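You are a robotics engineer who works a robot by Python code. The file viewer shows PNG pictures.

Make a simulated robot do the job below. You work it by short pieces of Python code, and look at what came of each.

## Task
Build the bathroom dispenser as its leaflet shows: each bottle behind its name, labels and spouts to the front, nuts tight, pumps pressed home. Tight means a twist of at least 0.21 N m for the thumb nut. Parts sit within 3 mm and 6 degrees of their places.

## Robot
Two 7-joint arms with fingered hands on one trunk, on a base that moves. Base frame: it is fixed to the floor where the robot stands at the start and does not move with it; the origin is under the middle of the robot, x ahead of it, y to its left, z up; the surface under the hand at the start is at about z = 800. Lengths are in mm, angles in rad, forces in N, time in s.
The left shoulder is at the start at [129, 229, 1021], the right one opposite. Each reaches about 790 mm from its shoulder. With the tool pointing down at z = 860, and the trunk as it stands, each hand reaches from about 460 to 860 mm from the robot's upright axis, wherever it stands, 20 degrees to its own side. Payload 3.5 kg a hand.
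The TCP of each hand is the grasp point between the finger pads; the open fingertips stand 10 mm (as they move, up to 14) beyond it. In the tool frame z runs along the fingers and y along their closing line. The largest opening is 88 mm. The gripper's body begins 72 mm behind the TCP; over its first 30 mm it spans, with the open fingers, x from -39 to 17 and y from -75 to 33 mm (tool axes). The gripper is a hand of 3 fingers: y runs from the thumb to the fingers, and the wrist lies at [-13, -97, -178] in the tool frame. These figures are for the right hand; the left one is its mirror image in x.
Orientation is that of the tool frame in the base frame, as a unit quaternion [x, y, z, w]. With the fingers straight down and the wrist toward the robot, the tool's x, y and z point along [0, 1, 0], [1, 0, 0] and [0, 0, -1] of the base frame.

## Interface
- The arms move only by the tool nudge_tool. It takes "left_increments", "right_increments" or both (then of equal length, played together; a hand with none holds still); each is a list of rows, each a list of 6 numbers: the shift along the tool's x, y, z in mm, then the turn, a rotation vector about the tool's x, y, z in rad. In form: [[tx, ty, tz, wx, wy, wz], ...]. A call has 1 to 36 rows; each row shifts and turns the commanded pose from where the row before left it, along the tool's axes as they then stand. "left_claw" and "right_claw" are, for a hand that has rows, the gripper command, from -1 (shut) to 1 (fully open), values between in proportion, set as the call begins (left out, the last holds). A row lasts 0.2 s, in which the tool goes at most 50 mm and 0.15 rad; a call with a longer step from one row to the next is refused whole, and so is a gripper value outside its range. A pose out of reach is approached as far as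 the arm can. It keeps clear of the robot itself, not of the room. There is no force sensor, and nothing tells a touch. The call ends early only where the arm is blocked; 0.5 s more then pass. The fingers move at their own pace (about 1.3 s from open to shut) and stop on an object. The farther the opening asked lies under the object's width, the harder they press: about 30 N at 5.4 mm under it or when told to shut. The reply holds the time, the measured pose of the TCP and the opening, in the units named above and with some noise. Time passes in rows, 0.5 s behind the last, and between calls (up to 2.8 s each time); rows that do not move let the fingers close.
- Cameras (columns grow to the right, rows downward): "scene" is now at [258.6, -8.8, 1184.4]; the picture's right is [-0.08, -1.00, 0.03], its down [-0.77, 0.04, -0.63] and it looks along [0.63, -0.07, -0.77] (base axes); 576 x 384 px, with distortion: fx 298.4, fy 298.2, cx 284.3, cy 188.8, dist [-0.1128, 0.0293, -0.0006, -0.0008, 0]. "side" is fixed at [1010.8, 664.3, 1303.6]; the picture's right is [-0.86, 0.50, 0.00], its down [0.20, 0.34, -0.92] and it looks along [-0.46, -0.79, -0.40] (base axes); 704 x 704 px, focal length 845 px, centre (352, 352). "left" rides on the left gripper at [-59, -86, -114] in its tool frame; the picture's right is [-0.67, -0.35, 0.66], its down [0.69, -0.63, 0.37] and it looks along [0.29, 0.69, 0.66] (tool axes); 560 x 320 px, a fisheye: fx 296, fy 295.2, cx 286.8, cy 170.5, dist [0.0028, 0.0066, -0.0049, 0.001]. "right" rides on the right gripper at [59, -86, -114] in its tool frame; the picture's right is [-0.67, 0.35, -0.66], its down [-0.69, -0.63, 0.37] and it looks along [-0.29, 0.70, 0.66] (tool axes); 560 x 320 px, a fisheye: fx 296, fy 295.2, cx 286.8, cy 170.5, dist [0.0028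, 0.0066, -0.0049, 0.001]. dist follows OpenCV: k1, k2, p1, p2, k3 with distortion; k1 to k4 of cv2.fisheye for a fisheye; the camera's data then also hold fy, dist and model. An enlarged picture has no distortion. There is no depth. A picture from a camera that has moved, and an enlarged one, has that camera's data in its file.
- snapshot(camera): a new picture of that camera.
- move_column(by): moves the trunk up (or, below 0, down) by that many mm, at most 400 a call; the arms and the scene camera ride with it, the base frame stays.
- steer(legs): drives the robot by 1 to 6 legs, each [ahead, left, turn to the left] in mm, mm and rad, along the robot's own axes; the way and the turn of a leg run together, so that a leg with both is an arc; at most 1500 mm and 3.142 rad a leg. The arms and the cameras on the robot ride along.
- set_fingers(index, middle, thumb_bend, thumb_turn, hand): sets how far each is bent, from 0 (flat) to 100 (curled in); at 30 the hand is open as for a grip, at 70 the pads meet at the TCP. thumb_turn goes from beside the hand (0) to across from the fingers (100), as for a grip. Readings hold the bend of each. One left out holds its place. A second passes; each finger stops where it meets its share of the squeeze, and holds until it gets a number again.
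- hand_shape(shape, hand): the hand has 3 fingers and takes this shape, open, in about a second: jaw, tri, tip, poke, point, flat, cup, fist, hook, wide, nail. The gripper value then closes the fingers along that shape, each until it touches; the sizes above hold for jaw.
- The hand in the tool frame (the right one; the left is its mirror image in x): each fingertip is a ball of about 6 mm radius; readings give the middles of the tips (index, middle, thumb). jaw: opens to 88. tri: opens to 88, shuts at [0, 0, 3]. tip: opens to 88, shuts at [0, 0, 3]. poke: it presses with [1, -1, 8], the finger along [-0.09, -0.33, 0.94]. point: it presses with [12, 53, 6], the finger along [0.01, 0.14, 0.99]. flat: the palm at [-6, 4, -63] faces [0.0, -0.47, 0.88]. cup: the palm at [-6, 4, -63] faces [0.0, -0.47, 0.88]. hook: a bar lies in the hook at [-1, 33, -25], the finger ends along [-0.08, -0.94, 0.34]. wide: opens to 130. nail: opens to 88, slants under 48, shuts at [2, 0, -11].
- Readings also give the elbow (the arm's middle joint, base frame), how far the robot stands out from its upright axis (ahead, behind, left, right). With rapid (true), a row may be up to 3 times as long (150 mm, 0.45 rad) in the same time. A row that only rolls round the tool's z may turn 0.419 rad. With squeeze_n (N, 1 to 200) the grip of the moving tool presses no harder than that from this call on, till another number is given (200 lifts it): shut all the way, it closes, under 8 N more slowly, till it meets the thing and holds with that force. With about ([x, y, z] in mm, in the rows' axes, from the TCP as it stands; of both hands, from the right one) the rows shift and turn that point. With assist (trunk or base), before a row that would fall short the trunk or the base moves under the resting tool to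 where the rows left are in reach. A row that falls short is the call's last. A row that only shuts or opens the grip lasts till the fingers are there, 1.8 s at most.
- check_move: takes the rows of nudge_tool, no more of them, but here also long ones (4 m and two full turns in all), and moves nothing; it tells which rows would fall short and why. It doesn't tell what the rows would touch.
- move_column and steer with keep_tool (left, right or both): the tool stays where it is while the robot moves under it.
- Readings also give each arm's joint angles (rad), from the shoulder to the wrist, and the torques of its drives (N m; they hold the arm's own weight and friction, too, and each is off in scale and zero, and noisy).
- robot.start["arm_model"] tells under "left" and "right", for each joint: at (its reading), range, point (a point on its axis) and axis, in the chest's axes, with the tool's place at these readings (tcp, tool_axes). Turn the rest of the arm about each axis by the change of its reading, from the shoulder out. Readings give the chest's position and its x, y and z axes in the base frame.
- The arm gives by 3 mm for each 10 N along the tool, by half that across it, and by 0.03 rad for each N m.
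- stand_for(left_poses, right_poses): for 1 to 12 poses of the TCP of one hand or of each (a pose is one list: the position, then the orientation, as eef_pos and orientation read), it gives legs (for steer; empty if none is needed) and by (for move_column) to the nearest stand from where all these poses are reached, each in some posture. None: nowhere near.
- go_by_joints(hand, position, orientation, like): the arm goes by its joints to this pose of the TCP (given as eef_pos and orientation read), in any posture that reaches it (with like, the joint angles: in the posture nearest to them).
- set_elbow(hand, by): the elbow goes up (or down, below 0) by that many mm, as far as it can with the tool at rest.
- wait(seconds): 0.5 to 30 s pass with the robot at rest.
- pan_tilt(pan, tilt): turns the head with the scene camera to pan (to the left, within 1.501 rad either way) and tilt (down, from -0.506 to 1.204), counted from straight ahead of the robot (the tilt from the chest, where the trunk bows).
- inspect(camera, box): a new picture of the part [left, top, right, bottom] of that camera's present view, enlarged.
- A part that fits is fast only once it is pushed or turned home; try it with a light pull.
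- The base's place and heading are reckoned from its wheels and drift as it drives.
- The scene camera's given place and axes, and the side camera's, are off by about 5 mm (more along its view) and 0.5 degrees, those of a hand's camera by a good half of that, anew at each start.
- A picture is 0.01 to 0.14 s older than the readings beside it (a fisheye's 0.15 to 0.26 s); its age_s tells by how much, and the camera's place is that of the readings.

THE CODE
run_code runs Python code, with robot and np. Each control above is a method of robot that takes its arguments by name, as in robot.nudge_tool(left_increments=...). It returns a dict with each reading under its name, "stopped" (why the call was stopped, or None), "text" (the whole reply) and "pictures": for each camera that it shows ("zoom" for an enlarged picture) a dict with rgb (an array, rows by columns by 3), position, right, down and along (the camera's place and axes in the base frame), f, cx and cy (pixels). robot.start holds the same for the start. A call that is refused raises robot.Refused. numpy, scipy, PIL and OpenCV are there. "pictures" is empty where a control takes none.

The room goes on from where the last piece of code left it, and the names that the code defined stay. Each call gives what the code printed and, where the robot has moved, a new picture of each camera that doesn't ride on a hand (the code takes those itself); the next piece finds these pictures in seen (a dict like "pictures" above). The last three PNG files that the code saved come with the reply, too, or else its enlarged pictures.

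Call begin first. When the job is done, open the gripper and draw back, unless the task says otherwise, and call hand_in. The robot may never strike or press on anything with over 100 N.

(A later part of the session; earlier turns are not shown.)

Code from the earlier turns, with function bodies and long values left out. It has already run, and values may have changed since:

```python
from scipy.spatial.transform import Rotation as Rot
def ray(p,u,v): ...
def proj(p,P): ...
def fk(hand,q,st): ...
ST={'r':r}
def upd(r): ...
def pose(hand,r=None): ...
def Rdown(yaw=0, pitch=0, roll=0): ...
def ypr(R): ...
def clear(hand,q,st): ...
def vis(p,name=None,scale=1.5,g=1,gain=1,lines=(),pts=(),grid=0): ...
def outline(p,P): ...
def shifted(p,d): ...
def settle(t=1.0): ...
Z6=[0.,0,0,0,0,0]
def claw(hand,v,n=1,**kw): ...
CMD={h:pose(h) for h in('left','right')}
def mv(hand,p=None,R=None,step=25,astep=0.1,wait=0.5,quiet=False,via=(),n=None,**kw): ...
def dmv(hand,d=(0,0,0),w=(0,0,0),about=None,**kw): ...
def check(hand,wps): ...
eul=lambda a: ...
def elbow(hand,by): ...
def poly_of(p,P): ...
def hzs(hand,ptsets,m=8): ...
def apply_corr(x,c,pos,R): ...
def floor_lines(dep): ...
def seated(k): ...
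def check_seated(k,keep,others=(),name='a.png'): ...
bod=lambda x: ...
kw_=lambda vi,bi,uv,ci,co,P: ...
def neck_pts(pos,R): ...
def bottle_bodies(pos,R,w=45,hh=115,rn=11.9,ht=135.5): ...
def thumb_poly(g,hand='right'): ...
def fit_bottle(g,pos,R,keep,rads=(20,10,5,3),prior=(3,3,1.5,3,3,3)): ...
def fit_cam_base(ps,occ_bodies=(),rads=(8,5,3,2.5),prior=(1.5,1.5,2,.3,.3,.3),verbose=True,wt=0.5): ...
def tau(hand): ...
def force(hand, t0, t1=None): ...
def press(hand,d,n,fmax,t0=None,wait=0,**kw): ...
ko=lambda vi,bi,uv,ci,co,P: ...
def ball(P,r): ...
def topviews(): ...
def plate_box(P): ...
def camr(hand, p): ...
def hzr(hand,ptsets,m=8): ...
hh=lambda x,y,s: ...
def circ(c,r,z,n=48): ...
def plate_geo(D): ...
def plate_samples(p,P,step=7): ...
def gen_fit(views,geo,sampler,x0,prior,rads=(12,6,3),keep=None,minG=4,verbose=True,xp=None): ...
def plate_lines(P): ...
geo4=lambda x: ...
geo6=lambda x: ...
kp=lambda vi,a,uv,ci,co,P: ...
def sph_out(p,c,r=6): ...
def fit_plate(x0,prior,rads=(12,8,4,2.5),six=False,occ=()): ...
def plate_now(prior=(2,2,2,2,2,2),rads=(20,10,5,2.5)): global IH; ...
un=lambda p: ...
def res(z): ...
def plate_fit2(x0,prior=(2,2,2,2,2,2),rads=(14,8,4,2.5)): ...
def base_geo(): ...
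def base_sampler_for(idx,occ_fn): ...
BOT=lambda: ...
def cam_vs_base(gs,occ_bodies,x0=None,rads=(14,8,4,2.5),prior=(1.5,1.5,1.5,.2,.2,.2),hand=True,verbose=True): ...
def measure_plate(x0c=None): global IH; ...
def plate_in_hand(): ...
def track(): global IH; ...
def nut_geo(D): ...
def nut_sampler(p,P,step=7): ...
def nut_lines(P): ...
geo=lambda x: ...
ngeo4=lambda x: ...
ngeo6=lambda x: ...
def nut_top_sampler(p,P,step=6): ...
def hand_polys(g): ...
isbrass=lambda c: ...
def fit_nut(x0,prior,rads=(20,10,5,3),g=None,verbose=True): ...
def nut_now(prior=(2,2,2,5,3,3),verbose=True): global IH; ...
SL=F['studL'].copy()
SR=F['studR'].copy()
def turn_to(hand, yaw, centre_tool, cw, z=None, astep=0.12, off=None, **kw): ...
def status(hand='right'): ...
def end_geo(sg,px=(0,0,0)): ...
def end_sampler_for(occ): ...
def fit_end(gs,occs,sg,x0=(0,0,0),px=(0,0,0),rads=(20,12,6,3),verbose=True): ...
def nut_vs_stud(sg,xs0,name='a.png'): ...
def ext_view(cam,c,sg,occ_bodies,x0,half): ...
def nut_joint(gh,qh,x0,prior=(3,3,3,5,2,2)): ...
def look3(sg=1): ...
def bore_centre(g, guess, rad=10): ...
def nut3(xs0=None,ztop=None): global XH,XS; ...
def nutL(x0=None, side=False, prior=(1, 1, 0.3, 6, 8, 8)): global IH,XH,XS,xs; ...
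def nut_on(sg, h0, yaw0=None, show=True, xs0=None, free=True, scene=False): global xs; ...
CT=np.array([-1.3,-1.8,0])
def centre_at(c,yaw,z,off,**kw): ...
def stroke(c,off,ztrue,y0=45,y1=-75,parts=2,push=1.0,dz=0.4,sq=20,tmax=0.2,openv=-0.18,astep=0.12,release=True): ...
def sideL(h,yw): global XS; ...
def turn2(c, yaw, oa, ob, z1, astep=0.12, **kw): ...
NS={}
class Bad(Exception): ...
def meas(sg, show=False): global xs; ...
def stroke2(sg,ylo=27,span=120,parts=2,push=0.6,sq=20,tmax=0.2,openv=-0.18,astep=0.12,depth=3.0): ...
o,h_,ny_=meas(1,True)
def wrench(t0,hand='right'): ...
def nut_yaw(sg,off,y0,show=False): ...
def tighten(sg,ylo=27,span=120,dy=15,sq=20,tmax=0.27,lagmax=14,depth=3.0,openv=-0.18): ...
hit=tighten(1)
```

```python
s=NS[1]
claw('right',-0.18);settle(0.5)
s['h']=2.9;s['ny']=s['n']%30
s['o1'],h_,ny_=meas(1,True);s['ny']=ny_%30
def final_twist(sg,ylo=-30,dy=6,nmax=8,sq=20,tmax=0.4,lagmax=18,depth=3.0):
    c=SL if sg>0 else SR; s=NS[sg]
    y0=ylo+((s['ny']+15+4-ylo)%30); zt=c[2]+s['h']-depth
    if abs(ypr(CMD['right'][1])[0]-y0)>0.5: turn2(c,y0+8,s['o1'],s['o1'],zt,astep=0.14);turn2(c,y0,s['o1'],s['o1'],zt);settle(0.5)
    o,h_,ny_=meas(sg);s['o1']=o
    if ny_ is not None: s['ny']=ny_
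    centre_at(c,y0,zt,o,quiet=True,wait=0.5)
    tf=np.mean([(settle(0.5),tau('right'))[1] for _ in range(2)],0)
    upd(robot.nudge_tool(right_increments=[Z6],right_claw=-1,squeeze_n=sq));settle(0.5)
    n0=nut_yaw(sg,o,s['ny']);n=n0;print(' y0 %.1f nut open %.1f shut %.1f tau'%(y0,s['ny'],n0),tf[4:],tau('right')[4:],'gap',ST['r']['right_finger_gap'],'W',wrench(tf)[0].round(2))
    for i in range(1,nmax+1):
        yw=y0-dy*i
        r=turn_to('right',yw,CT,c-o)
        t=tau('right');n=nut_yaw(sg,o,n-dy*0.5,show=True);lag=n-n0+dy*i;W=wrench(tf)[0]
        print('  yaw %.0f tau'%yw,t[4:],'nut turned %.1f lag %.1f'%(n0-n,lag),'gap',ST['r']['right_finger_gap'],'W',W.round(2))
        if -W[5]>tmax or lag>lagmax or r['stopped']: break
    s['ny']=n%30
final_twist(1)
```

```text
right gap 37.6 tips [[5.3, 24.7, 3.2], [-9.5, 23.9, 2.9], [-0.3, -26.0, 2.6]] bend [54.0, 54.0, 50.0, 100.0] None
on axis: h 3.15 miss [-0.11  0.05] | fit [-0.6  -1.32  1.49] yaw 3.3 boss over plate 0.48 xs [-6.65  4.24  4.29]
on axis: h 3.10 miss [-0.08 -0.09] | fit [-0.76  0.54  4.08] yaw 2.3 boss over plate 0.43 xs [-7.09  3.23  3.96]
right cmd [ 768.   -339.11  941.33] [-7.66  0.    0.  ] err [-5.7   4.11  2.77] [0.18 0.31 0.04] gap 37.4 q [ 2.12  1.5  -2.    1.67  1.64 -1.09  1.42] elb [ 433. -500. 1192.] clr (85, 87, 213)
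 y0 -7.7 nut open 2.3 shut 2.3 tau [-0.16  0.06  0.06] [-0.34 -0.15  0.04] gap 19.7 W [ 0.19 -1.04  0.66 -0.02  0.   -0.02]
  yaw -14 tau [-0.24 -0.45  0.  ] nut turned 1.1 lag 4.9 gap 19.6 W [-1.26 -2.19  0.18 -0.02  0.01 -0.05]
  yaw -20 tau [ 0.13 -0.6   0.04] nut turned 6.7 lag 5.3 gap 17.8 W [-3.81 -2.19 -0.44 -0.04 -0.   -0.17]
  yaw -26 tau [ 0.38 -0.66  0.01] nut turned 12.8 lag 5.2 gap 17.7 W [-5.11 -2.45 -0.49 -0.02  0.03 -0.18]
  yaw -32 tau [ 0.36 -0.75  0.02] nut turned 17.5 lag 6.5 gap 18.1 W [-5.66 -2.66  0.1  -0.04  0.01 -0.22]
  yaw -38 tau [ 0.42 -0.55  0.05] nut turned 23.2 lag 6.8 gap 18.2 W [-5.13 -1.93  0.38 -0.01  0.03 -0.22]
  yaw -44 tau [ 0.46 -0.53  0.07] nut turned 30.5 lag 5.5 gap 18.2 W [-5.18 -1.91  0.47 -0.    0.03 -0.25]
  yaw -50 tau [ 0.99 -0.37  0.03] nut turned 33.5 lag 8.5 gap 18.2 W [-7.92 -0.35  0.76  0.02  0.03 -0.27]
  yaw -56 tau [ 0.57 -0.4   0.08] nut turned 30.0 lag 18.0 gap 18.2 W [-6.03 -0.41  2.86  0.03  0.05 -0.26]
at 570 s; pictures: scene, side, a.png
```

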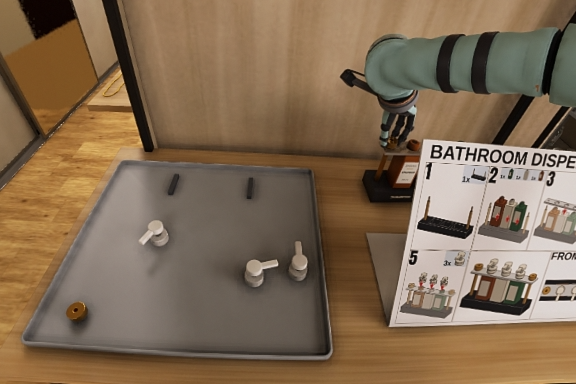

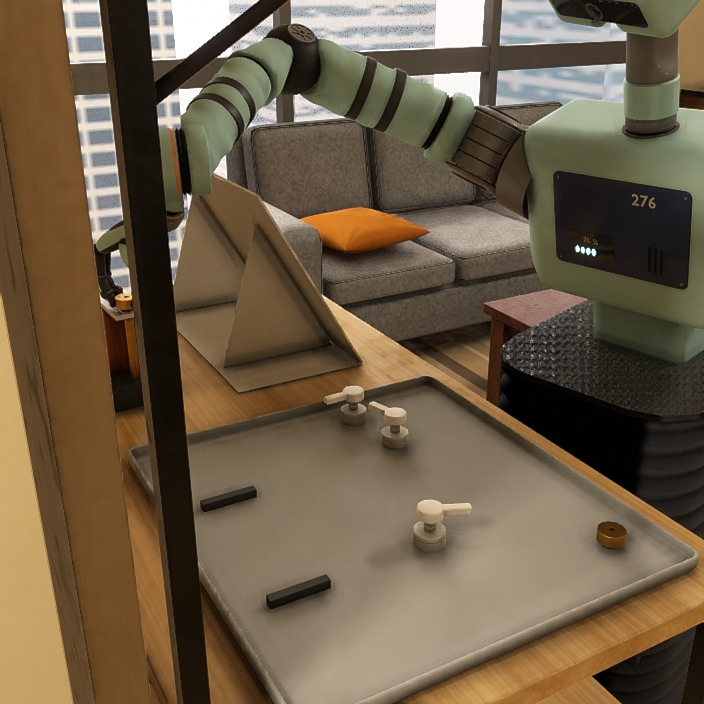

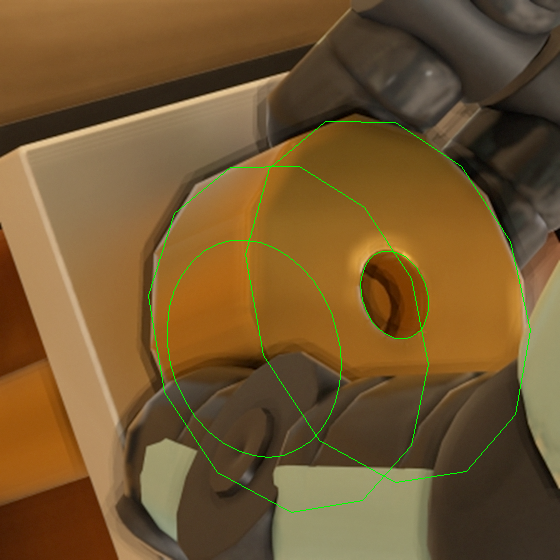

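```python
import io,contextlib,re
def nut_yaw(sg,off,y0,show=False):
    c=SL if sg>0 else SR;P0=c+[0,0,NS[sg]['h']]-off
    g=hzs('right',[ball(P0-[0,0,6],22)],4)[0];best=None
    for y in (y0,y0-10,y0+10):
        f=io.StringIO()
        with contextlib.redirect_stdout(f): x,_=fit_nut(np.r_[P0,y],(1.5,1.5,1.0,12),rads=(20,12,6,3),g=g)
        inl=int(re.search(r'inl (\d+)',f.getvalue()).group(1))
        if best is None or inl>best[0]: best=(inl,x)
    x=best[1]
    if show: vis(g,'a.png',1.0,0.8,1.2,lines=nut_lines(ngeo4(x)))
    return y0+(x[3]-y0+15)%30-15
def taum(n=4): return np.mean([(settle(0.5),tau('right'))[1] for _ in range(n)],0)
o=NS[1]['o1']
print('nut held',nut_yaw(1,o,2.3-40,True))
th=taum()
claw('right',-0.18);settle(0.5)
tf=taum()
print(th,tf,th-tf)
ST['r']['right_joint torques']=list(th);print(wrench(tf))
print('nut free',nut_yaw(1,o,2.3-40,True))
```

```text
nut held -41.86012681154495
right gap 37.5 tips [[4.9, 24.0, 3.2], [-8.8, 23.8, 3.1], [0.3, -24.9, 1.9]] bend [54.0, 53.0, 51.0, 100.0] None
[12.21  0.83  3.99 -1.58  0.46 -0.52  0.04] [12.56  0.66  4.24 -2.53 -0.27 -0.23  0.05] [-0.35  0.17 -0.24  0.94  0.72 -0.3  -0.01]
(array([-5.09,  0.08,  0.71, -0.01,  0.01, -0.19]), array([ 0.03,  0.01,  0.01,  0.34, -0.5 , -0.8 ]))
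nut free -40.10297707437369
at 576 s; pictures: scene, side, a.png
```

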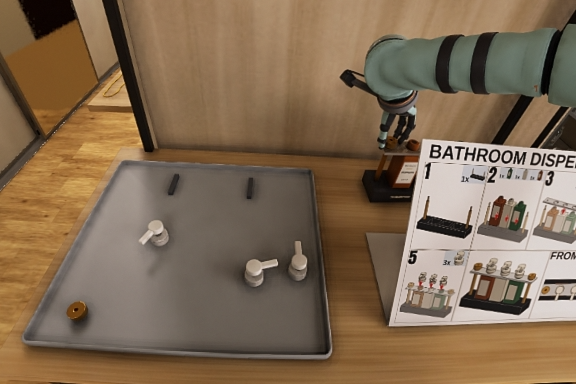

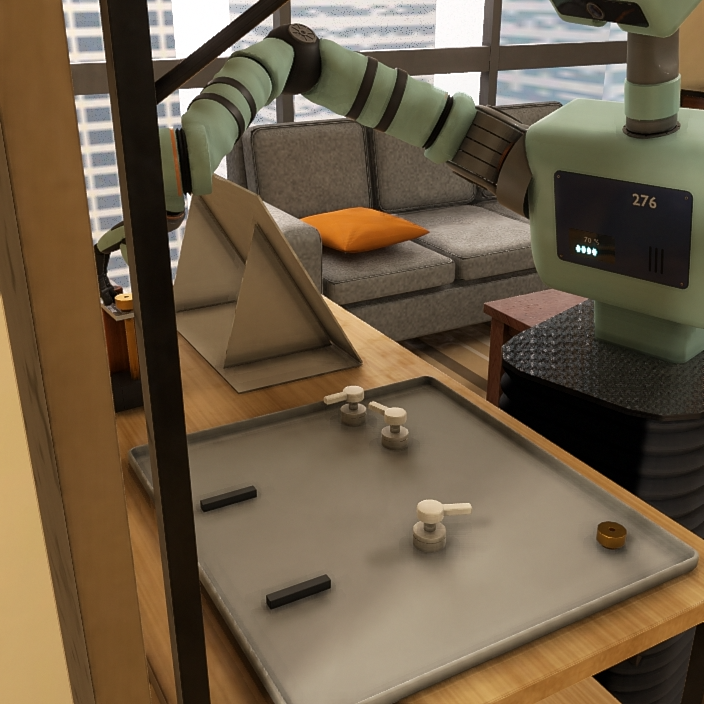

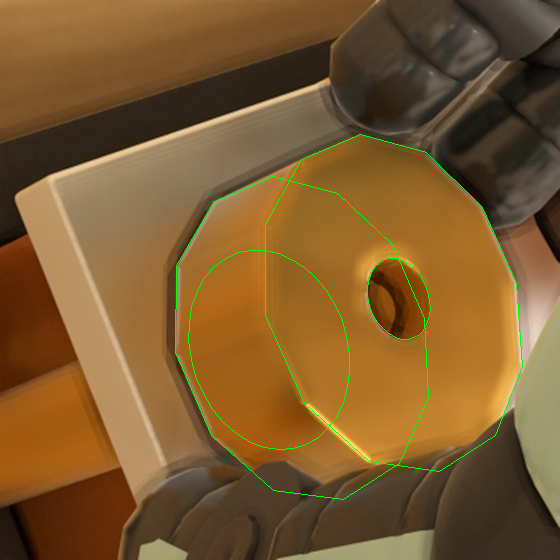

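```python
NS[1]['ny']=(-40.1)%30
def final_twist(sg,ylo=-20,dy=10,nmax=6,sq=22,tmax=0.36,lagmax=16,depth=3.0):
    c=SL if sg>0 else SR; s=NS[sg]
    y0=ylo+((s['ny']+15+4-ylo)%30); zt=c[2]+s['h']-depth
    def start():
        turn2(c,y0+8,s['o1'],s['o1'],zt,astep=0.14);turn2(c,y0,s['o1'],s['o1'],zt);settle(0.5)
        o,h_,ny_=meas(sg);s['o1']=o
        centre_at(c,y0,zt,o,quiet=True,wait=0.5);return o
    o=start();TF=[taum(2)]
    for i in range(1,nmax+1):
        turn_to('right',y0-dy*i,CT,c-o);TF.append(0.5*(tau('right')+taum(1)))
    TF=np.array(TF);ii=np.arange(nmax+1);TF=np.array([np.polyval(np.polyfit(ii,TF[:,j],2),ii) for j in range(7)]).T
    o=start().copy();n00=nut_yaw(sg,o,s['ny'])
    upd(robot.nudge_tool(right_increments=[Z6],right_claw=-1,squeeze_n=sq));settle(0.5)
    n0=nut_yaw(sg,o,n00);n=n0;W=wrench(TF[0])[0];print(' y0 %.1f nut open %.1f shut %.1f'%(y0,n00,n0),'gap',ST['r']['right_finger_gap'],'W',W.round(2))
    for i in range(1,nmax+1):
        yw=y0-dy*i;o[:2]+=np.clip(0.2*W[:2],-0.8,0.8)
        r=turn_to('right',yw,CT,c-o)
        t=0.5*(tau('right')+taum(1));ST['r']['right_joint torques']=list(t)
        n=nut_yaw(sg,o,n-dy*0.6,show=True);lag=n-n0+dy*i;W=wrench(TF[i])[0]
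        print('  yaw %.0f dtau'%yw,(t-TF[i])[4:],'nut turned %.1f lag %.1f'%(n0-n,lag),'gap',ST['r']['right_finger_gap'],'W',W.round(2))
        if -W[5]>tmax or lag>lagmax or r['stopped']: break
    s['ny']=n%30;s['o']=o
final_twist(1)
```

```text
on axis: h 2.13 miss [0.74 1.54] | fit [-0.    2.01  3.03] yaw 19.9 boss over plate -0.54 xs [-7.26  5.56  4.49]
right cmd [ 767.79 -340.92  940.8 ] [8.9 0.  0. ] err [-4.79  2.52  4.7 ] [-0.04  0.48  0.02] gap 37.8 q [ 2.04  1.55 -1.91  1.63  1.75 -0.93  0.94] elb [ 425. -513. 1183.] clr (86, 67, 215)
on axis: h 2.12 miss [0.65 1.46] | fit [0.27 1.74 2.6 ] yaw 19.2 boss over plate -0.56 xs [-6.99  4.    3.01]
right cmd [ 767.52 -339.36  942.28] [8.9 0.  0. ] err [-6.22  2.46  3.62] [-0.12  0.56  0.18] gap 37.8 q [ 2.06  1.55 -1.94  1.64  1.76 -0.93  0.94] elb [ 427. -512. 1184.] clr (86, 68, 216)
 y0 8.9 nut open 19.4 shut 19.9 gap 19.9 W [ 1.38  0.46 -0.01 -0.02 -0.01 -0.05]
  yaw -1 dtau [-0.25 -0.49  0.07] nut turned 0.1 lag 9.9 gap 18.4 W [ 0.19 -2.6  -0.16 -0.01  0.   -0.18]
  yaw -11 dtau [-0.25 -0.29  0.16] nut turned 10.7 lag 9.3 gap 18.2 W [ 0.48 -1.6   1.23 -0.01 -0.   -0.23]
  yaw -21 dtau [-0.01 -1.09  0.03] nut turned 13.3 lag 16.7 gap 18.1 W [-4.07 -4.47  2.18 -0.03  0.02 -0.28]
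at 600 s; pictures: scene, side, a.png
```

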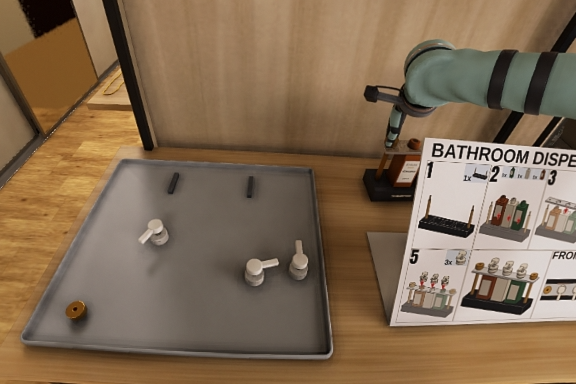

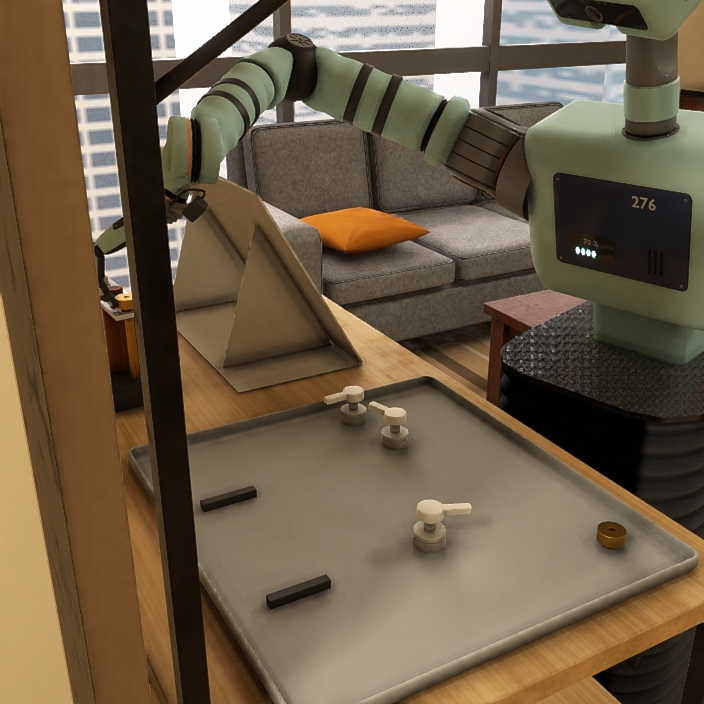

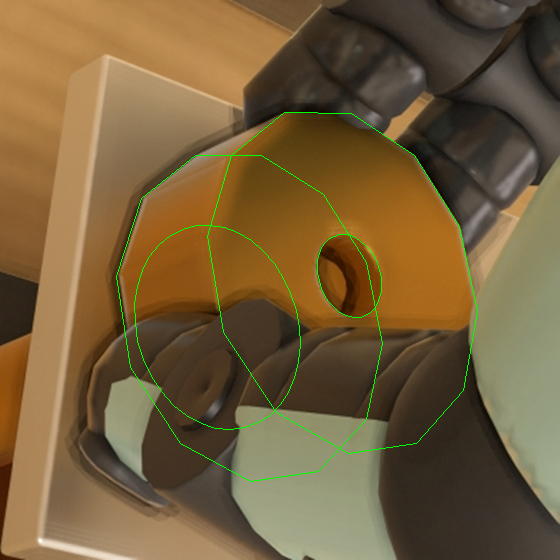

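```python
o=NS[1]['o']
th=taum(3)
claw('right',-0.18);settle(0.5)
tf=taum(3)
ST['r']['right_joint torques']=list(th);print((th-tf).round(2),wrench(tf)[0])
NS[1]['ny']=nut_yaw(1,o,NS[1]['ny'],True);print('nut free',NS[1]['ny'])
NS[1]['h']=2.8
final_twist(1,ylo=-10,dy=10,nmax=6,sq=30,tmax=0.38,lagmax=25)
```

```text
right gap 35.7 tips [[4.5, 24.0, 2.3], [-9.1, 24.7, 4.4], [-0.1, -25.3, 1.5]] bend [53.0, 54.0, 54.0, 100.0] None
[-0.48  2.19 -1.37 -1.15 -0.18 -1.26 -0.05] [-3.57 -5.42  2.01 -0.04  0.02 -0.2 ]
nut free 7.303546704432122
on axis: h 2.93 miss [0.03 0.04] | fit [-0.02  0.09  3.01] yaw 7.6 boss over plate 0.25 xs [-6.84  2.24  4.01]
right cmd [ 767.67 -337.98  941.18] [-3.7  0.   0. ] err [-5.87  1.88  3.92] [-0.07  0.41 -0.03] gap 36.1 q [ 2.11  1.52 -1.98  1.67  1.65 -1.05  1.32] elb [ 432. -502. 1191.] clr (85, 80, 214)
on axis: h 0.84 miss [0.06 0.08] | fit [-1.77  1.33  4.71] yaw 7.1 boss over plate -1.83 xs [-8.01  2.09  3.55]
  fit rejected [-0.32 -0.88 -0.84] 0.8427822612993623
right cmd [ 768.52 -338.71  940.79] [-3.7  0.   0. ] err [-6.42  2.31  2.61] [-0.06  0.57 -0.28] gap 36.1 q [ 2.1   1.52 -1.97  1.67  1.66 -1.06  1.32] elb [ 431. -506. 1188.] clr (84, 82, 216)
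 y0 -3.7 nut open 7.8 shut 8.0 gap 18.0 W [ 0.63 -1.94  0.72 -0.02 -0.01  0.02]
  yaw -14 dtau [-0.41 -0.54 -0.09] nut turned 0.1 lag 9.9 gap 15.3 W [-0.11 -2.7   1.5  -0.03 -0.01  0.02]
  yaw -24 dtau [ 0.04 -1.39 -0.1 ] nut turned 20.2 lag -0.2 gap 15.3 W [-5.01 -5.93  1.78 -0.02  0.04 -0.19]
  yaw -34 dtau [ 0.04 -1.74 -0.08] nut turned 20.7 lag 9.3 gap 15.7 W [-5.25 -7.91  0.14 -0.03  0.03 -0.28]
  yaw -44 dtau [ 0.16 -1.17  0.03] nut turned 20.0 lag 20.0 gap 14.7 W [-4.78 -4.78  1.62 -0.02  0.02 -0.3 ]
  yaw -54 dtau [ 2.03  0.59 -0.15] nut turned 21.4 lag 28.6 gap 4.4 W [-9.    5.75 -1.21  0.01  0.03 -0.11]
at 631 s; pictures: scene, side, a.png
```

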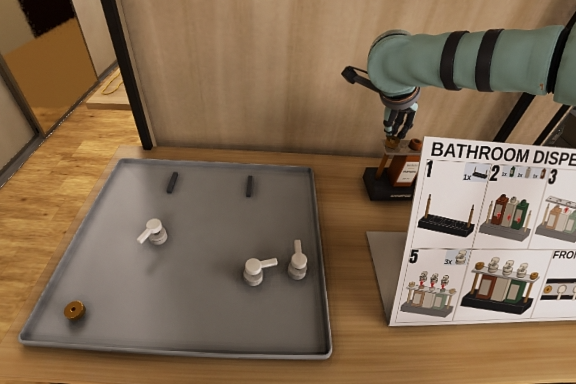

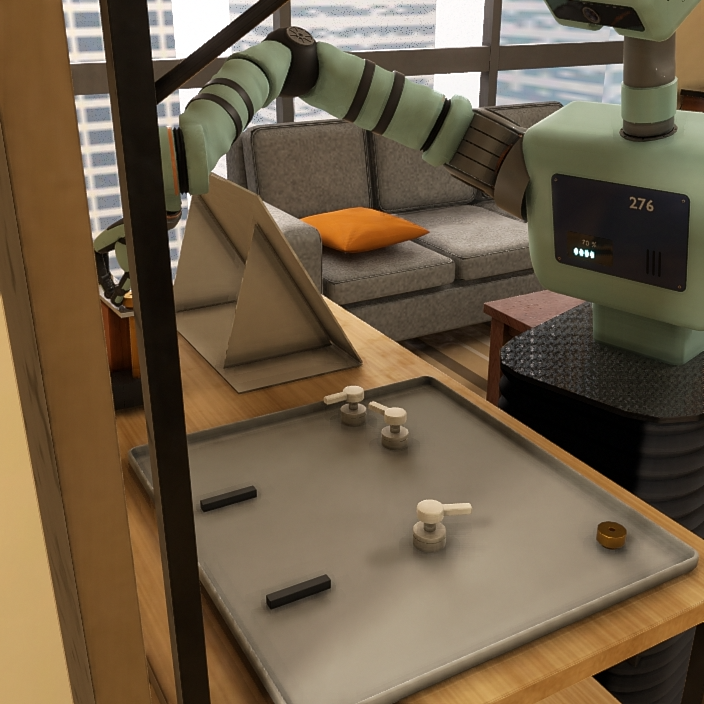

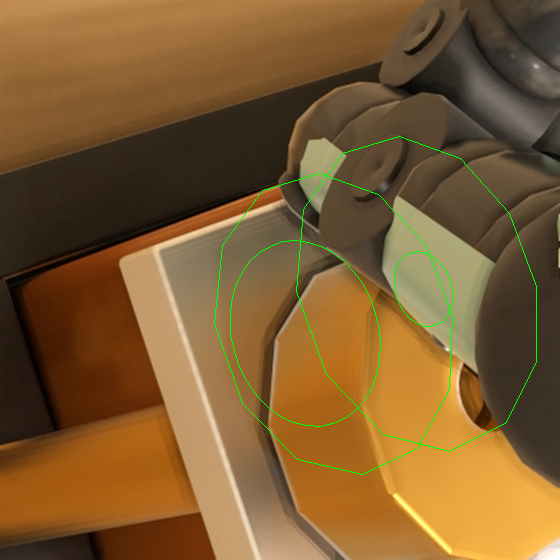

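```python
dmv('right',(0,0,16),step=6,wait=0.5)
claw('right',-0.1,squeeze_n=20);settle(0.8);status()
NS[1]['bias']=np.array([-1.3,0.6,-0.4])
o,h_,ny_=meas(1,True);print(o,h_,ny_)
print(nut_yaw(1,o,7.8-25,True))
sideL(2.8,ny_ or 0)
```

```text
right cmd [ 771.05 -337.24  956.79] [-53.7   0.    0. ] err [-4.65 -1.06  2.01] [-0.58 -0.07 -0.05] gap 0.1 q [ 2.23  1.23 -2.13  1.49  1.94 -1.65  2.33] elb [ 473. -428. 1216.] clr (114, 172, 180)
right gap 39.8 tips [[4.9, 26.5, 3.6], [-8.8, 25.8, 3.1], [0.4, -26.7, 2.9]] bend [52.0, 52.0, 52.0, 100.0] None
cmd [ 771.05 -337.24  956.79] -53.7 err [-5.45  4.14  2.41] [-0.22  0.29  0.06] q [ 2.23  1.23 -2.13  1.49  1.95 -1.65  2.33] elbz 1211.9 clr (114, 171, 179) tau [-0.27 -0.2   0.05]
on axis: h 3.01 miss [-0.06 -0.  ] | fit [-0.05  0.41  3.49] yaw 18.3 boss over plate 0.33 xs [-7.49  4.04  3.3 ]
[-7.49  4.04  3.3 ] 3.009453643572556 18.269049071807974
-11.979882032850607
fit [-1.16  0.75] 
  sd [0.03 0.02] n [76] inl 61 med 0.57
at 634 s; pictures: scene, side, a.png, b.png
```

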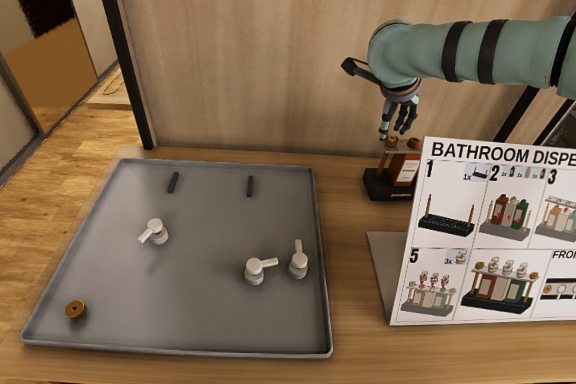

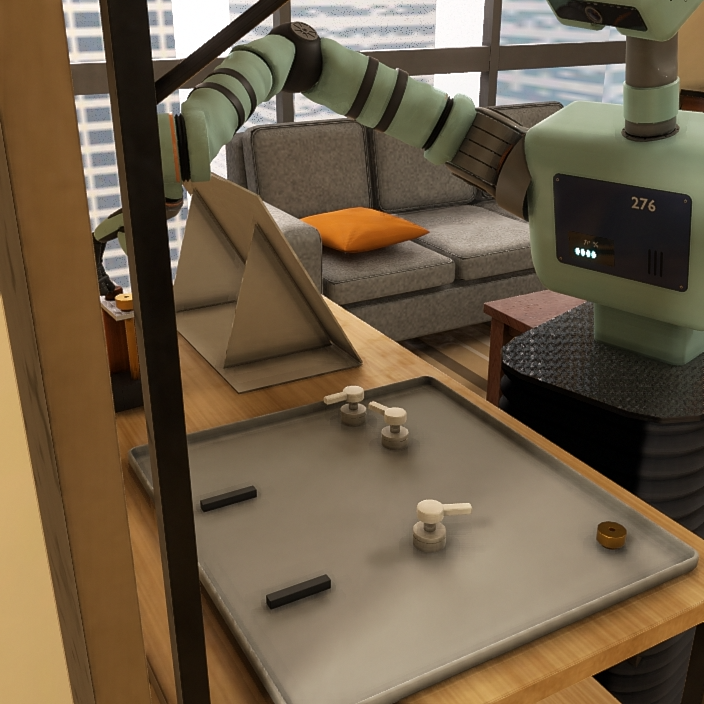

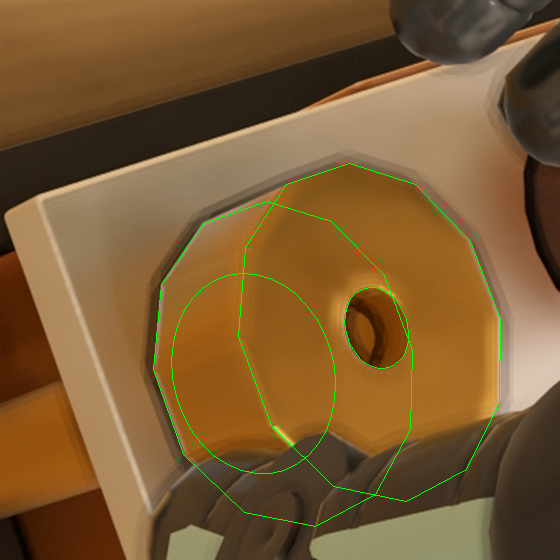

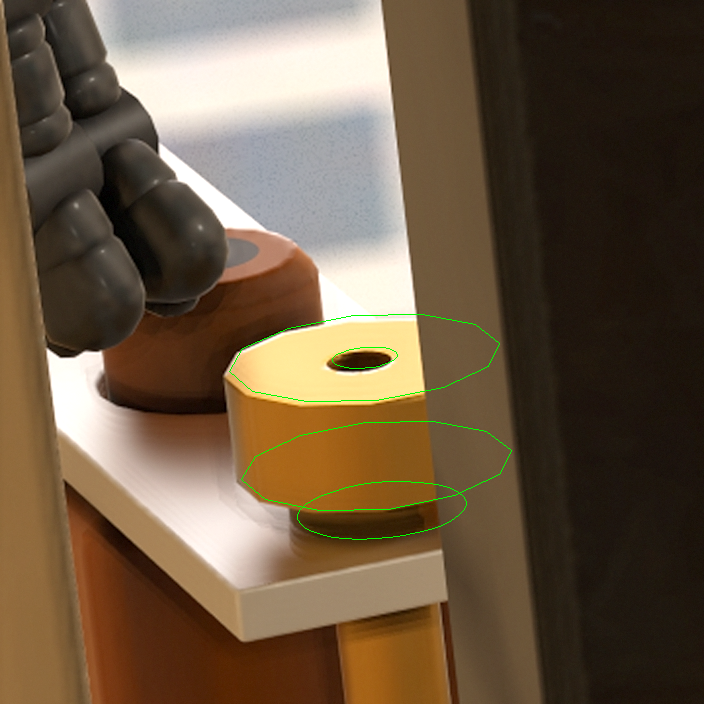

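```python
NS[1].update(ny=18.1,h=2.9,o1=o.copy())
def power_twist(sg,ylo=-10,dy=5,nmax=7,sq=28,tmax=0.38,lagmax=20,depth=3.5,shift=0.5,lead=4):
    c=SL if sg>0 else SR; s=NS[sg]
    y0=ylo+((s['ny']+15+lead-ylo)%30); zt=c[2]+s['h']-depth
    def start():
        turn2(c,y0+8,s['o1'],s['o1'],zt,astep=0.14);turn2(c,y0,s['o1'],s['o1'],zt);settle(0.5)
        o,h_,ny_=meas(sg);s['o1']=o
        centre_at(c,y0,zt,o,quiet=True,wait=0.5);return o
    o=start();TF=[taum(2)]
    for i in (nmax/2,nmax):
        turn_to('right',y0-dy*i,CT,c-o);TF.append(taum(2))
    TF=np.array(TF);ii=np.arange(nmax+1);TF=np.array([np.polyval(np.polyfit([0,nmax/2,nmax],TF[:,j],1),ii) for j in range(7)]).T
    o=start().copy();n00=nut_yaw(sg,o,s['ny'])
    upd(robot.nudge_tool(right_increments=[Z6],right_claw=-1,squeeze_n=sq));settle(0.5)
    n0=nut_yaw(sg,o,n00);n=n0;W=wrench(TF[0])[0];g0=ST['r']['right_finger_gap'];print(' y0 %.1f nut open %.1f shut %.1f'%(y0,n00,n0),'gap',g0,'W',W.round(2))
    for i in range(1,nmax+1):
        yw=y0-dy*i
        r=turn_to('right',yw,CT+[shift*i,0,0],c-o)
        t=0.5*(tau('right')+taum(1));ST['r']['right_joint torques']=list(t)
        n=nut_yaw(sg,o,n-dy*0.5,show=True);lag=n-n0+dy*i;W=wrench(TF[i])[0];R=CMD['right'][1]
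        print('  yaw %.0f dtau7 %.2f'%(yw,(t-TF[i])[6]),'turned %.1f lag %.1f'%(n0-n,lag),'gap',ST['r']['right_finger_gap'],'Ftool',(R.T@W[:3]).round(1),'Mz %.2f'%W[5],'tips x',[q[0] for q in ST['r']['right_fingertips']])
        if -W[5]>tmax or lag>lagmax or r['stopped'] or ST['r']['right_finger_gap']<g0-4.5: break
    s['ny']=n%30;s['o']=o
    # unwind, then let go
    turn_to('right',yw+min(lag,8)*0.6,CT+[shift*i*0.3,0,0],c-o)
    claw('right',-0.15);settle(0.5)
    n=nut_yaw(sg,o,n,show=True);s['ny']=n%30;print(' nut turned in all %.1f'%(n00-n))
power_twist(1)
```

```text
on axis: h 0.96 miss [-0.01 -0.02] | fit [ 0.24 -0.06  2.76] yaw 18.1 boss over plate -1.72 xs [-7.69  2.19  2.9 ]
  fit rejected [0.4  0.05 1.19] 0.9588078366729178
right cmd [ 768.68 -337.55  943.08] [7.1 0.  0. ] err [-6.38  2.75  1.82] [-0.19  0.48 -0.04] gap 39.4 q [ 2.06  1.55 -1.93  1.64  1.74 -0.95  1.01] elb [ 429. -510. 1186.] clr (86, 69, 215)
on axis: h 3.07 miss [0.03 0.05] | fit [ 0.95 -0.28  1.87] yaw 18.0 boss over plate 0.39 xs [-8.17  1.39  2.59]
right cmd [ 768.75 -336.8   942.2 ] [7.1 0.  0. ] err [-8.55  0.8   2.7 ] [-0.12  0.56  0.12] gap 39.4 q [ 2.02  1.54 -1.9   1.64  1.73 -0.95  1.  ] elb [ 426. -512. 1184.] clr (85, 68, 216)
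 y0 7.1 nut open 17.9 shut 18.3 gap 15.9 W [-0.   -5.17  1.43 -0.03 -0.   -0.03]
  yaw 2 dtau7 -0.03 turned 0.1 lag 4.9 gap 14.2 Ftool [-4.6  1.4 -2.9] Mz -0.10 tips x [5.8, -9.3, -1.8]
  yaw -3 dtau7 -0.01 turned 2.0 lag 8.0 gap 13.9 Ftool [-5.1 -0.2 -3.8] Mz -0.15 tips x [7.1, -8.1, -1.9]
  yaw -8 dtau7 -0.01 turned 1.1 lag 13.9 gap 13.4 Ftool [-5.6 -0.1 -1.4] Mz -0.19 tips x [5.7, -9.9, -1.3]
  yaw -13 dtau7 0.06 turned 1.1 lag 18.9 gap 13.4 Ftool [-7.3  0.6 -2.1] Mz -0.32 tips x [5.7, -9.9, -1.2]
  yaw -18 dtau7 0.09 turned 1.2 lag 23.8 gap 13.4 Ftool [-6.8  1.3 -1.1] Mz -0.38 tips x [6.8, -9.9, 0.0]
right gap 41.5 tips [[5.2, 24.9, 3.9], [-9.9, 25.1, 2.8], [-1.0, -27.5, 3.3]] bend [53.0, 53.0, 48.0, 100.0] None
 nut turned in all 4.7
at 658 s; pictures: scene, side, a.png
```

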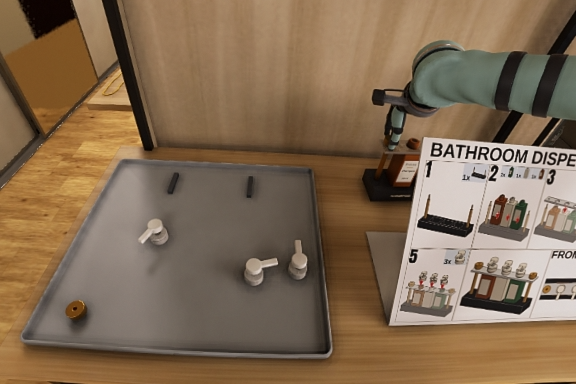

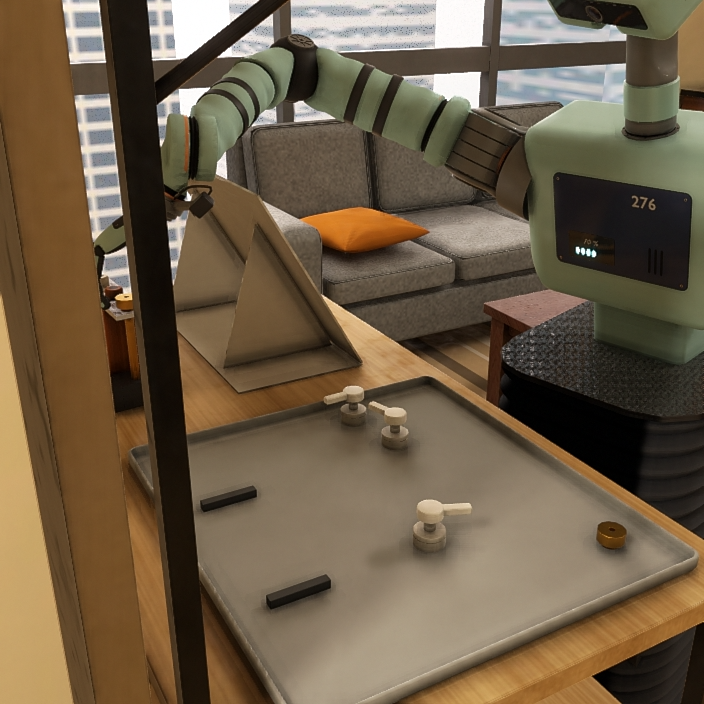

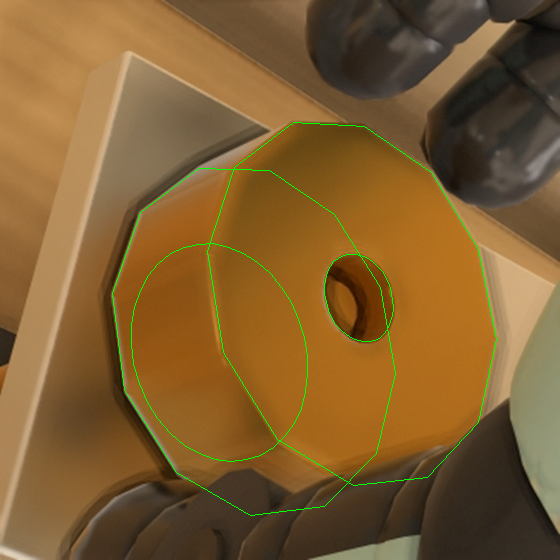

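```python
dmv('right',(0,0,45),step=15)
def resync(hand='right',n=4):
    ps=[];Rs=[]
    for i in range(n):
        settle(0.5);p,R=pose(hand);ps.append(p);Rs.append(R)
    pc,Rc=CMD[hand];print('resync',np.mean(ps,0)-pc,np.degrees((Rot.from_matrix(Rs).mean()*Rot.from_matrix(Rc).inv()).as_rotvec()))
    CMD[hand]=(np.mean(ps,0),Rc)
resync()
for yw in (40,30,20,10):
    print(yw);check('right',[(SR+[0,0,45],Rdown(min(yw,7))),(SR+[0,0,45],Rdown(yw)),(SR+[0,0,0],Rdown(yw))])
check('right',[(SR+[0,0,45],Rdown(7)),(SR+[0,0,0],Rdown(7))]+[(SR,Rdown(y)) for y in range(0,-141,-20)])
```

```text
right cmd [ 769.   -338.18  987.2 ] [-13.1   0.    0. ] err [-5.6   0.98  2.2 ] [ 0.13  0.39 -0.14] gap 38.3 q [ 2.21  1.49 -1.97  1.63  1.75 -1.27  1.5 ] elb [ 433. -495. 1205.] clr (119, 107, 180)
resync [-5.5   0.98  2.1 ] [ 0.13  0.39 -0.14]
40
every row is in reach
30
every row is in reach
20
every row is in reach
10
every row is in reach
right hand would fall short: row 9, 10 (row 9: the arm is stretched; short by 2.0 mm and 0.105 rad; no clear posture reaches the last pose from here; it does with the base 71.0 mm ahead and -71.0 to the left; it does with the tool turned by [-0.052, -0.524, 0.0] rad about the base axes; with assist the robot looks for a place from which the rows are in reach)
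at 662 s; pictures: scene, side
```

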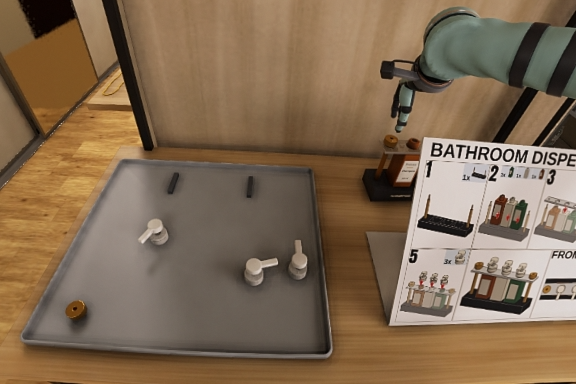

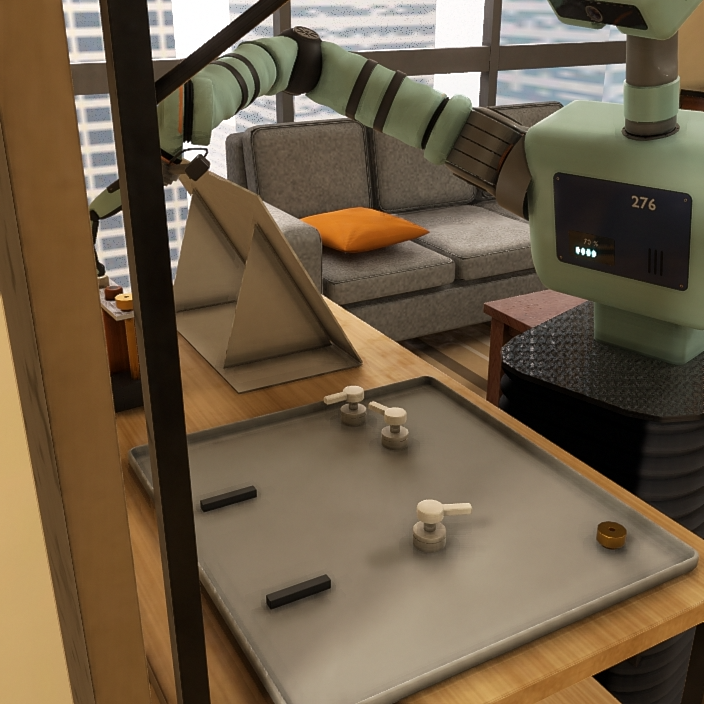

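```python
for y in (-400,-480,-557):
    mv('right',[770,y,990],Rdown(-15))
    if clear('right',ST['r']['right_joint angles'],ST['r'])[0]<75: elbow('right',60)
def stud_off(sg,xs0,occ=(),show=True):
    c=SL if sg>0 else SR
    g2=hzs('right',[ball(c-[0,sg*10,12]-xs0,40)],4)[0]
    x=fit_end([g2],[hand_polys(g2)+[poly_of(g2,o) for o in occ]],sg,xs0,rads=(20,12,6,3),verbose=True)
    if show:
        q=shifted(g2,x);P=end_geo(sg);vis(q,'a.png',1.4,0.8,1.2,lines=[outline(q,P[:8]),outline(q,P[8:152]),outline(q,P[152:])])
    print('xs',x,'err',pose('right')[0]-CMD['right'][0])
    return x
mv('right',SR+[0,0,22],Rdown(-15),step=10)
xr=stud_off(-1,np.zeros(3))
```

```text
right cmd [ 770. -400.  990.] [-15.   0.   0.] err [-1.5  0.6 -0.2] [ 0.15  0.55 -0.27] gap 38.3 q [ 2.17  1.59 -1.95  1.57  1.76 -1.24  1.35] elb [ 414. -521. 1195.] clr (122, 111, 183)
right cmd [ 770. -480.  990.] [-15.   0.   0.] err [-1.7 -1.  -0.7] [ 0.15  0.55 -0.27] gap 38.3 q [ 2.16  1.7  -2.    1.45  1.82 -1.15  1.07] elb [ 389. -539. 1188.] clr (119, 111, 186)
right cmd [ 770. -557.  990.] [-15.   0.   0.] err [-1.8  1.3  0.2] [ 0.15  0.55 -0.27] gap 38.3 q [ 2.08  1.74 -1.95  1.26  1.94 -1.1   0.78] elb [ 384. -551. 1178.] clr (118, 112, 186)
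right cmd [ 772.02 -556.69  967.39] [-15.   0.   0.] err [-3.22 -0.11  1.61] [ 0.15  0.55 -0.27] gap 38.3 q [ 2.03  1.74 -1.96  1.28  1.92 -1.02  0.78] elb [ 384. -550. 1172.] clr (99, 104, 206)
fit [-4.52  0.75  8.24] 
  sd [0.15 0.19 0.39] n [50] inl 36 med 0.86
xs [-4.52  0.75  8.24] err [-3.22 -0.11  1.61]
at 668 s; pictures: scene, side, a.png
```

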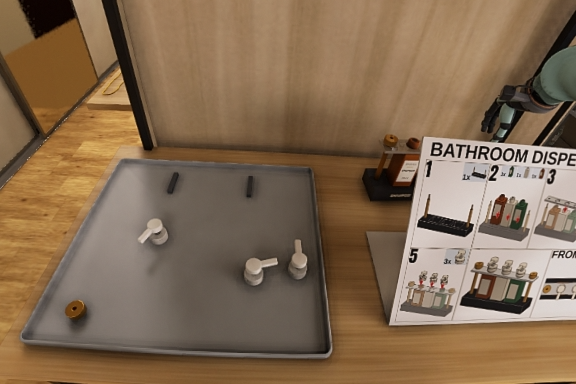

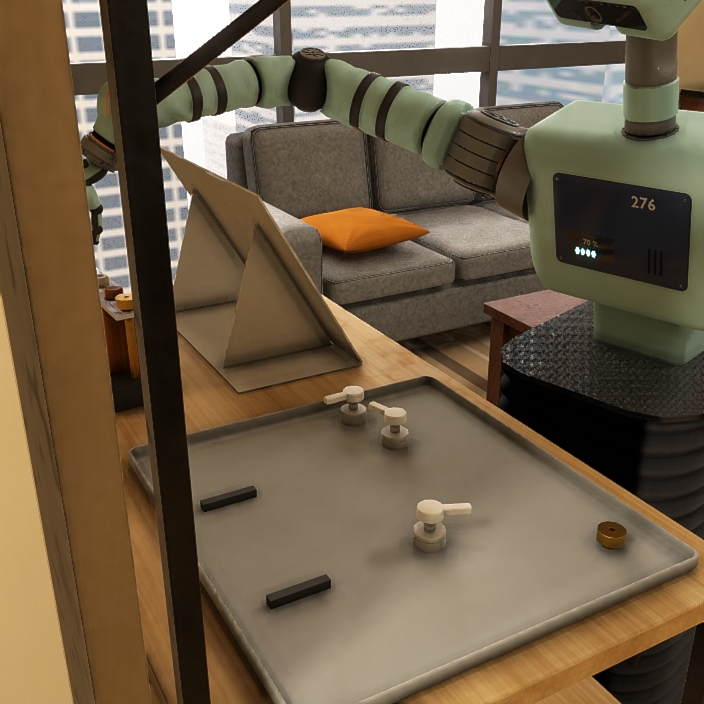

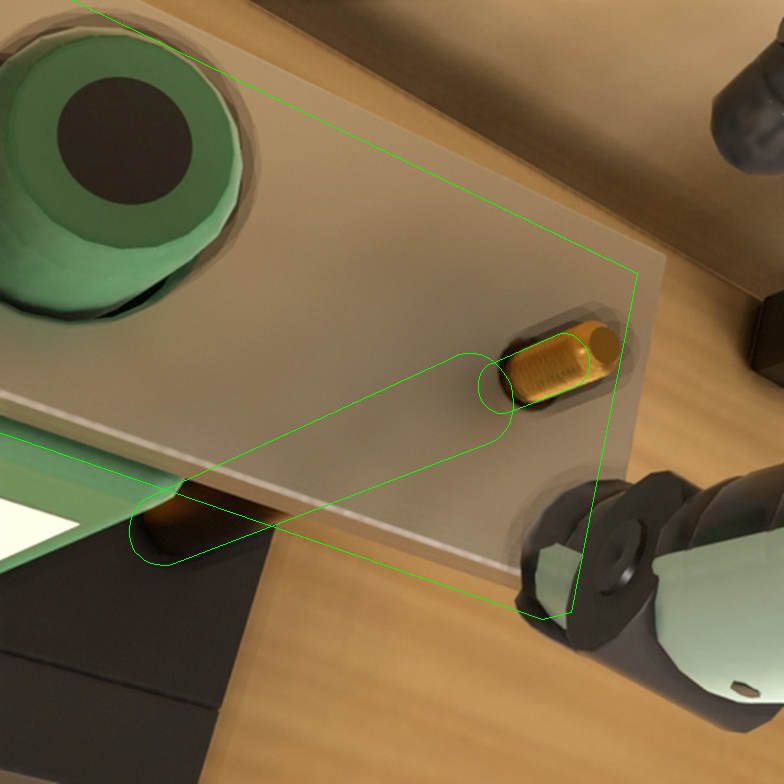

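```python
_fit_end=fit_end
def fit_end_ms(gs,occs,sg,x0=(0,0,0),px=(0,0,0),rads=None,verbose=False):
    best=None;x0=np.array(x0,float)
    g=gs[0];c=SL if sg>0 else SR
    a=np.array(ray(g,*proj(g,c))[1]);e1=np.cross(a,[0,0,1]);e1/=np.linalg.norm(e1);e2=np.cross(a,e1)
    for d in [0*a,2*e1,-2*e1,2*e2,-2*e2]:
        f=io.StringIO()
        with contextlib.redirect_stdout(f): x=_fit_end(gs,occs,sg,x0+d,px,rads=(14,8,5,3),verbose=True)
        inl=int(re.search(r'inl (\d+)',f.getvalue()).group(1))
        sc=inl-1.0*np.linalg.norm(x-x0)
        if best is None or sc>best[0]: best=(sc,x,inl)
    if verbose: print('fit',best[1],'inl',best[2])
    return best[1]
fit_end=fit_end_ms
BIAS=np.array([-1.3,0.6,-0.4])
def errm(): return pose('right')[0]-CMD['right'][0]
xr=stud_off(-1,errm()+BIAS)
for yw in (-50,-85,-15,15,35):
    turn_to('right',yw,CT,SR-xr);settle(0.5);status()
    xr=stud_off(-1,errm()+BIAS,show=(yw==35))
```

```text
fit [-3.82  0.01  0.84] inl 99
xs [-3.82  0.01  0.84] err [-3.22 -0.11  1.61]
cmd [ 777.99 -557.25  967.39] -50.0 err [-1.29  0.65  0.51] [-0.16  0.43 -0.48] q [ 2.09  1.58 -2.07  1.23  1.78 -1.35  1.64] elbz 1183.8 clr (108, 169, 197) tau [-0.23  0.01  0.01]
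fit [-2.2  -1.14  0.15] inl 116
xs [-2.2  -1.14  0.15] err [-1.29  0.65  0.51]
cmd [ 775.67 -557.24  967.39] -85.0 err [-0.87  0.34 -0.89] [-0.12  0.11  0.16] q [ 2.05  1.35 -2.13  0.95  2.05 -1.74  2.23] elbz 1180.0 clr (116, 226, 189) tau [-0.32 -0.15  0.03]
fit [-2.25  0.32  1.21] inl 130
xs [-2.25  0.32  1.21] err [-0.87  0.34 -0.89]
cmd [ 776.35 -556.22  967.39] -15.0 err [-1.45  0.62  0.41] [ 0.06  0.48 -0.27] q [ 1.93  1.72 -1.86  1.25  1.92 -1.03  0.77] elbz 1170.0 clr (100, 110, 205) tau [-0.04  0.22  0.06]
fit [-2.71  0.43  0.71] inl 103
xs [-2.71  0.43  0.71] err [-1.45  0.62  0.41]
cmd [ 776.13 -555.4   967.39] 15.0 err [-1.43  1.6   0.31] [-0.22  0.46 -0.05] q [ 1.75  1.69 -1.7   1.03  2.46 -1.06 -0.13] elbz 1155.7 clr (97, 82, 208) tau [0.2  0.29 0.07]
fit [-1.16  0.99  0.14] inl 122
xs [-1.16  0.99  0.14] err [-1.43  1.6   0.31]
cmd [ 773.91 -555.59  967.39] 35.0 err [-1.71  1.29  0.91] [ 0.06  0.36 -0.03] q [ 1.63  1.57 -1.57  0.73  2.81 -1.38 -0.56] elbz 1141.9 clr (91, 74, 211) tau [0.3  0.26 0.06]
fit [-1.53  1.42  0.46] inl 118
xs [-1.53  1.42  0.46] err [-1.71  1.29  0.91]
at 679 s; pictures: scene, side, a.png
```

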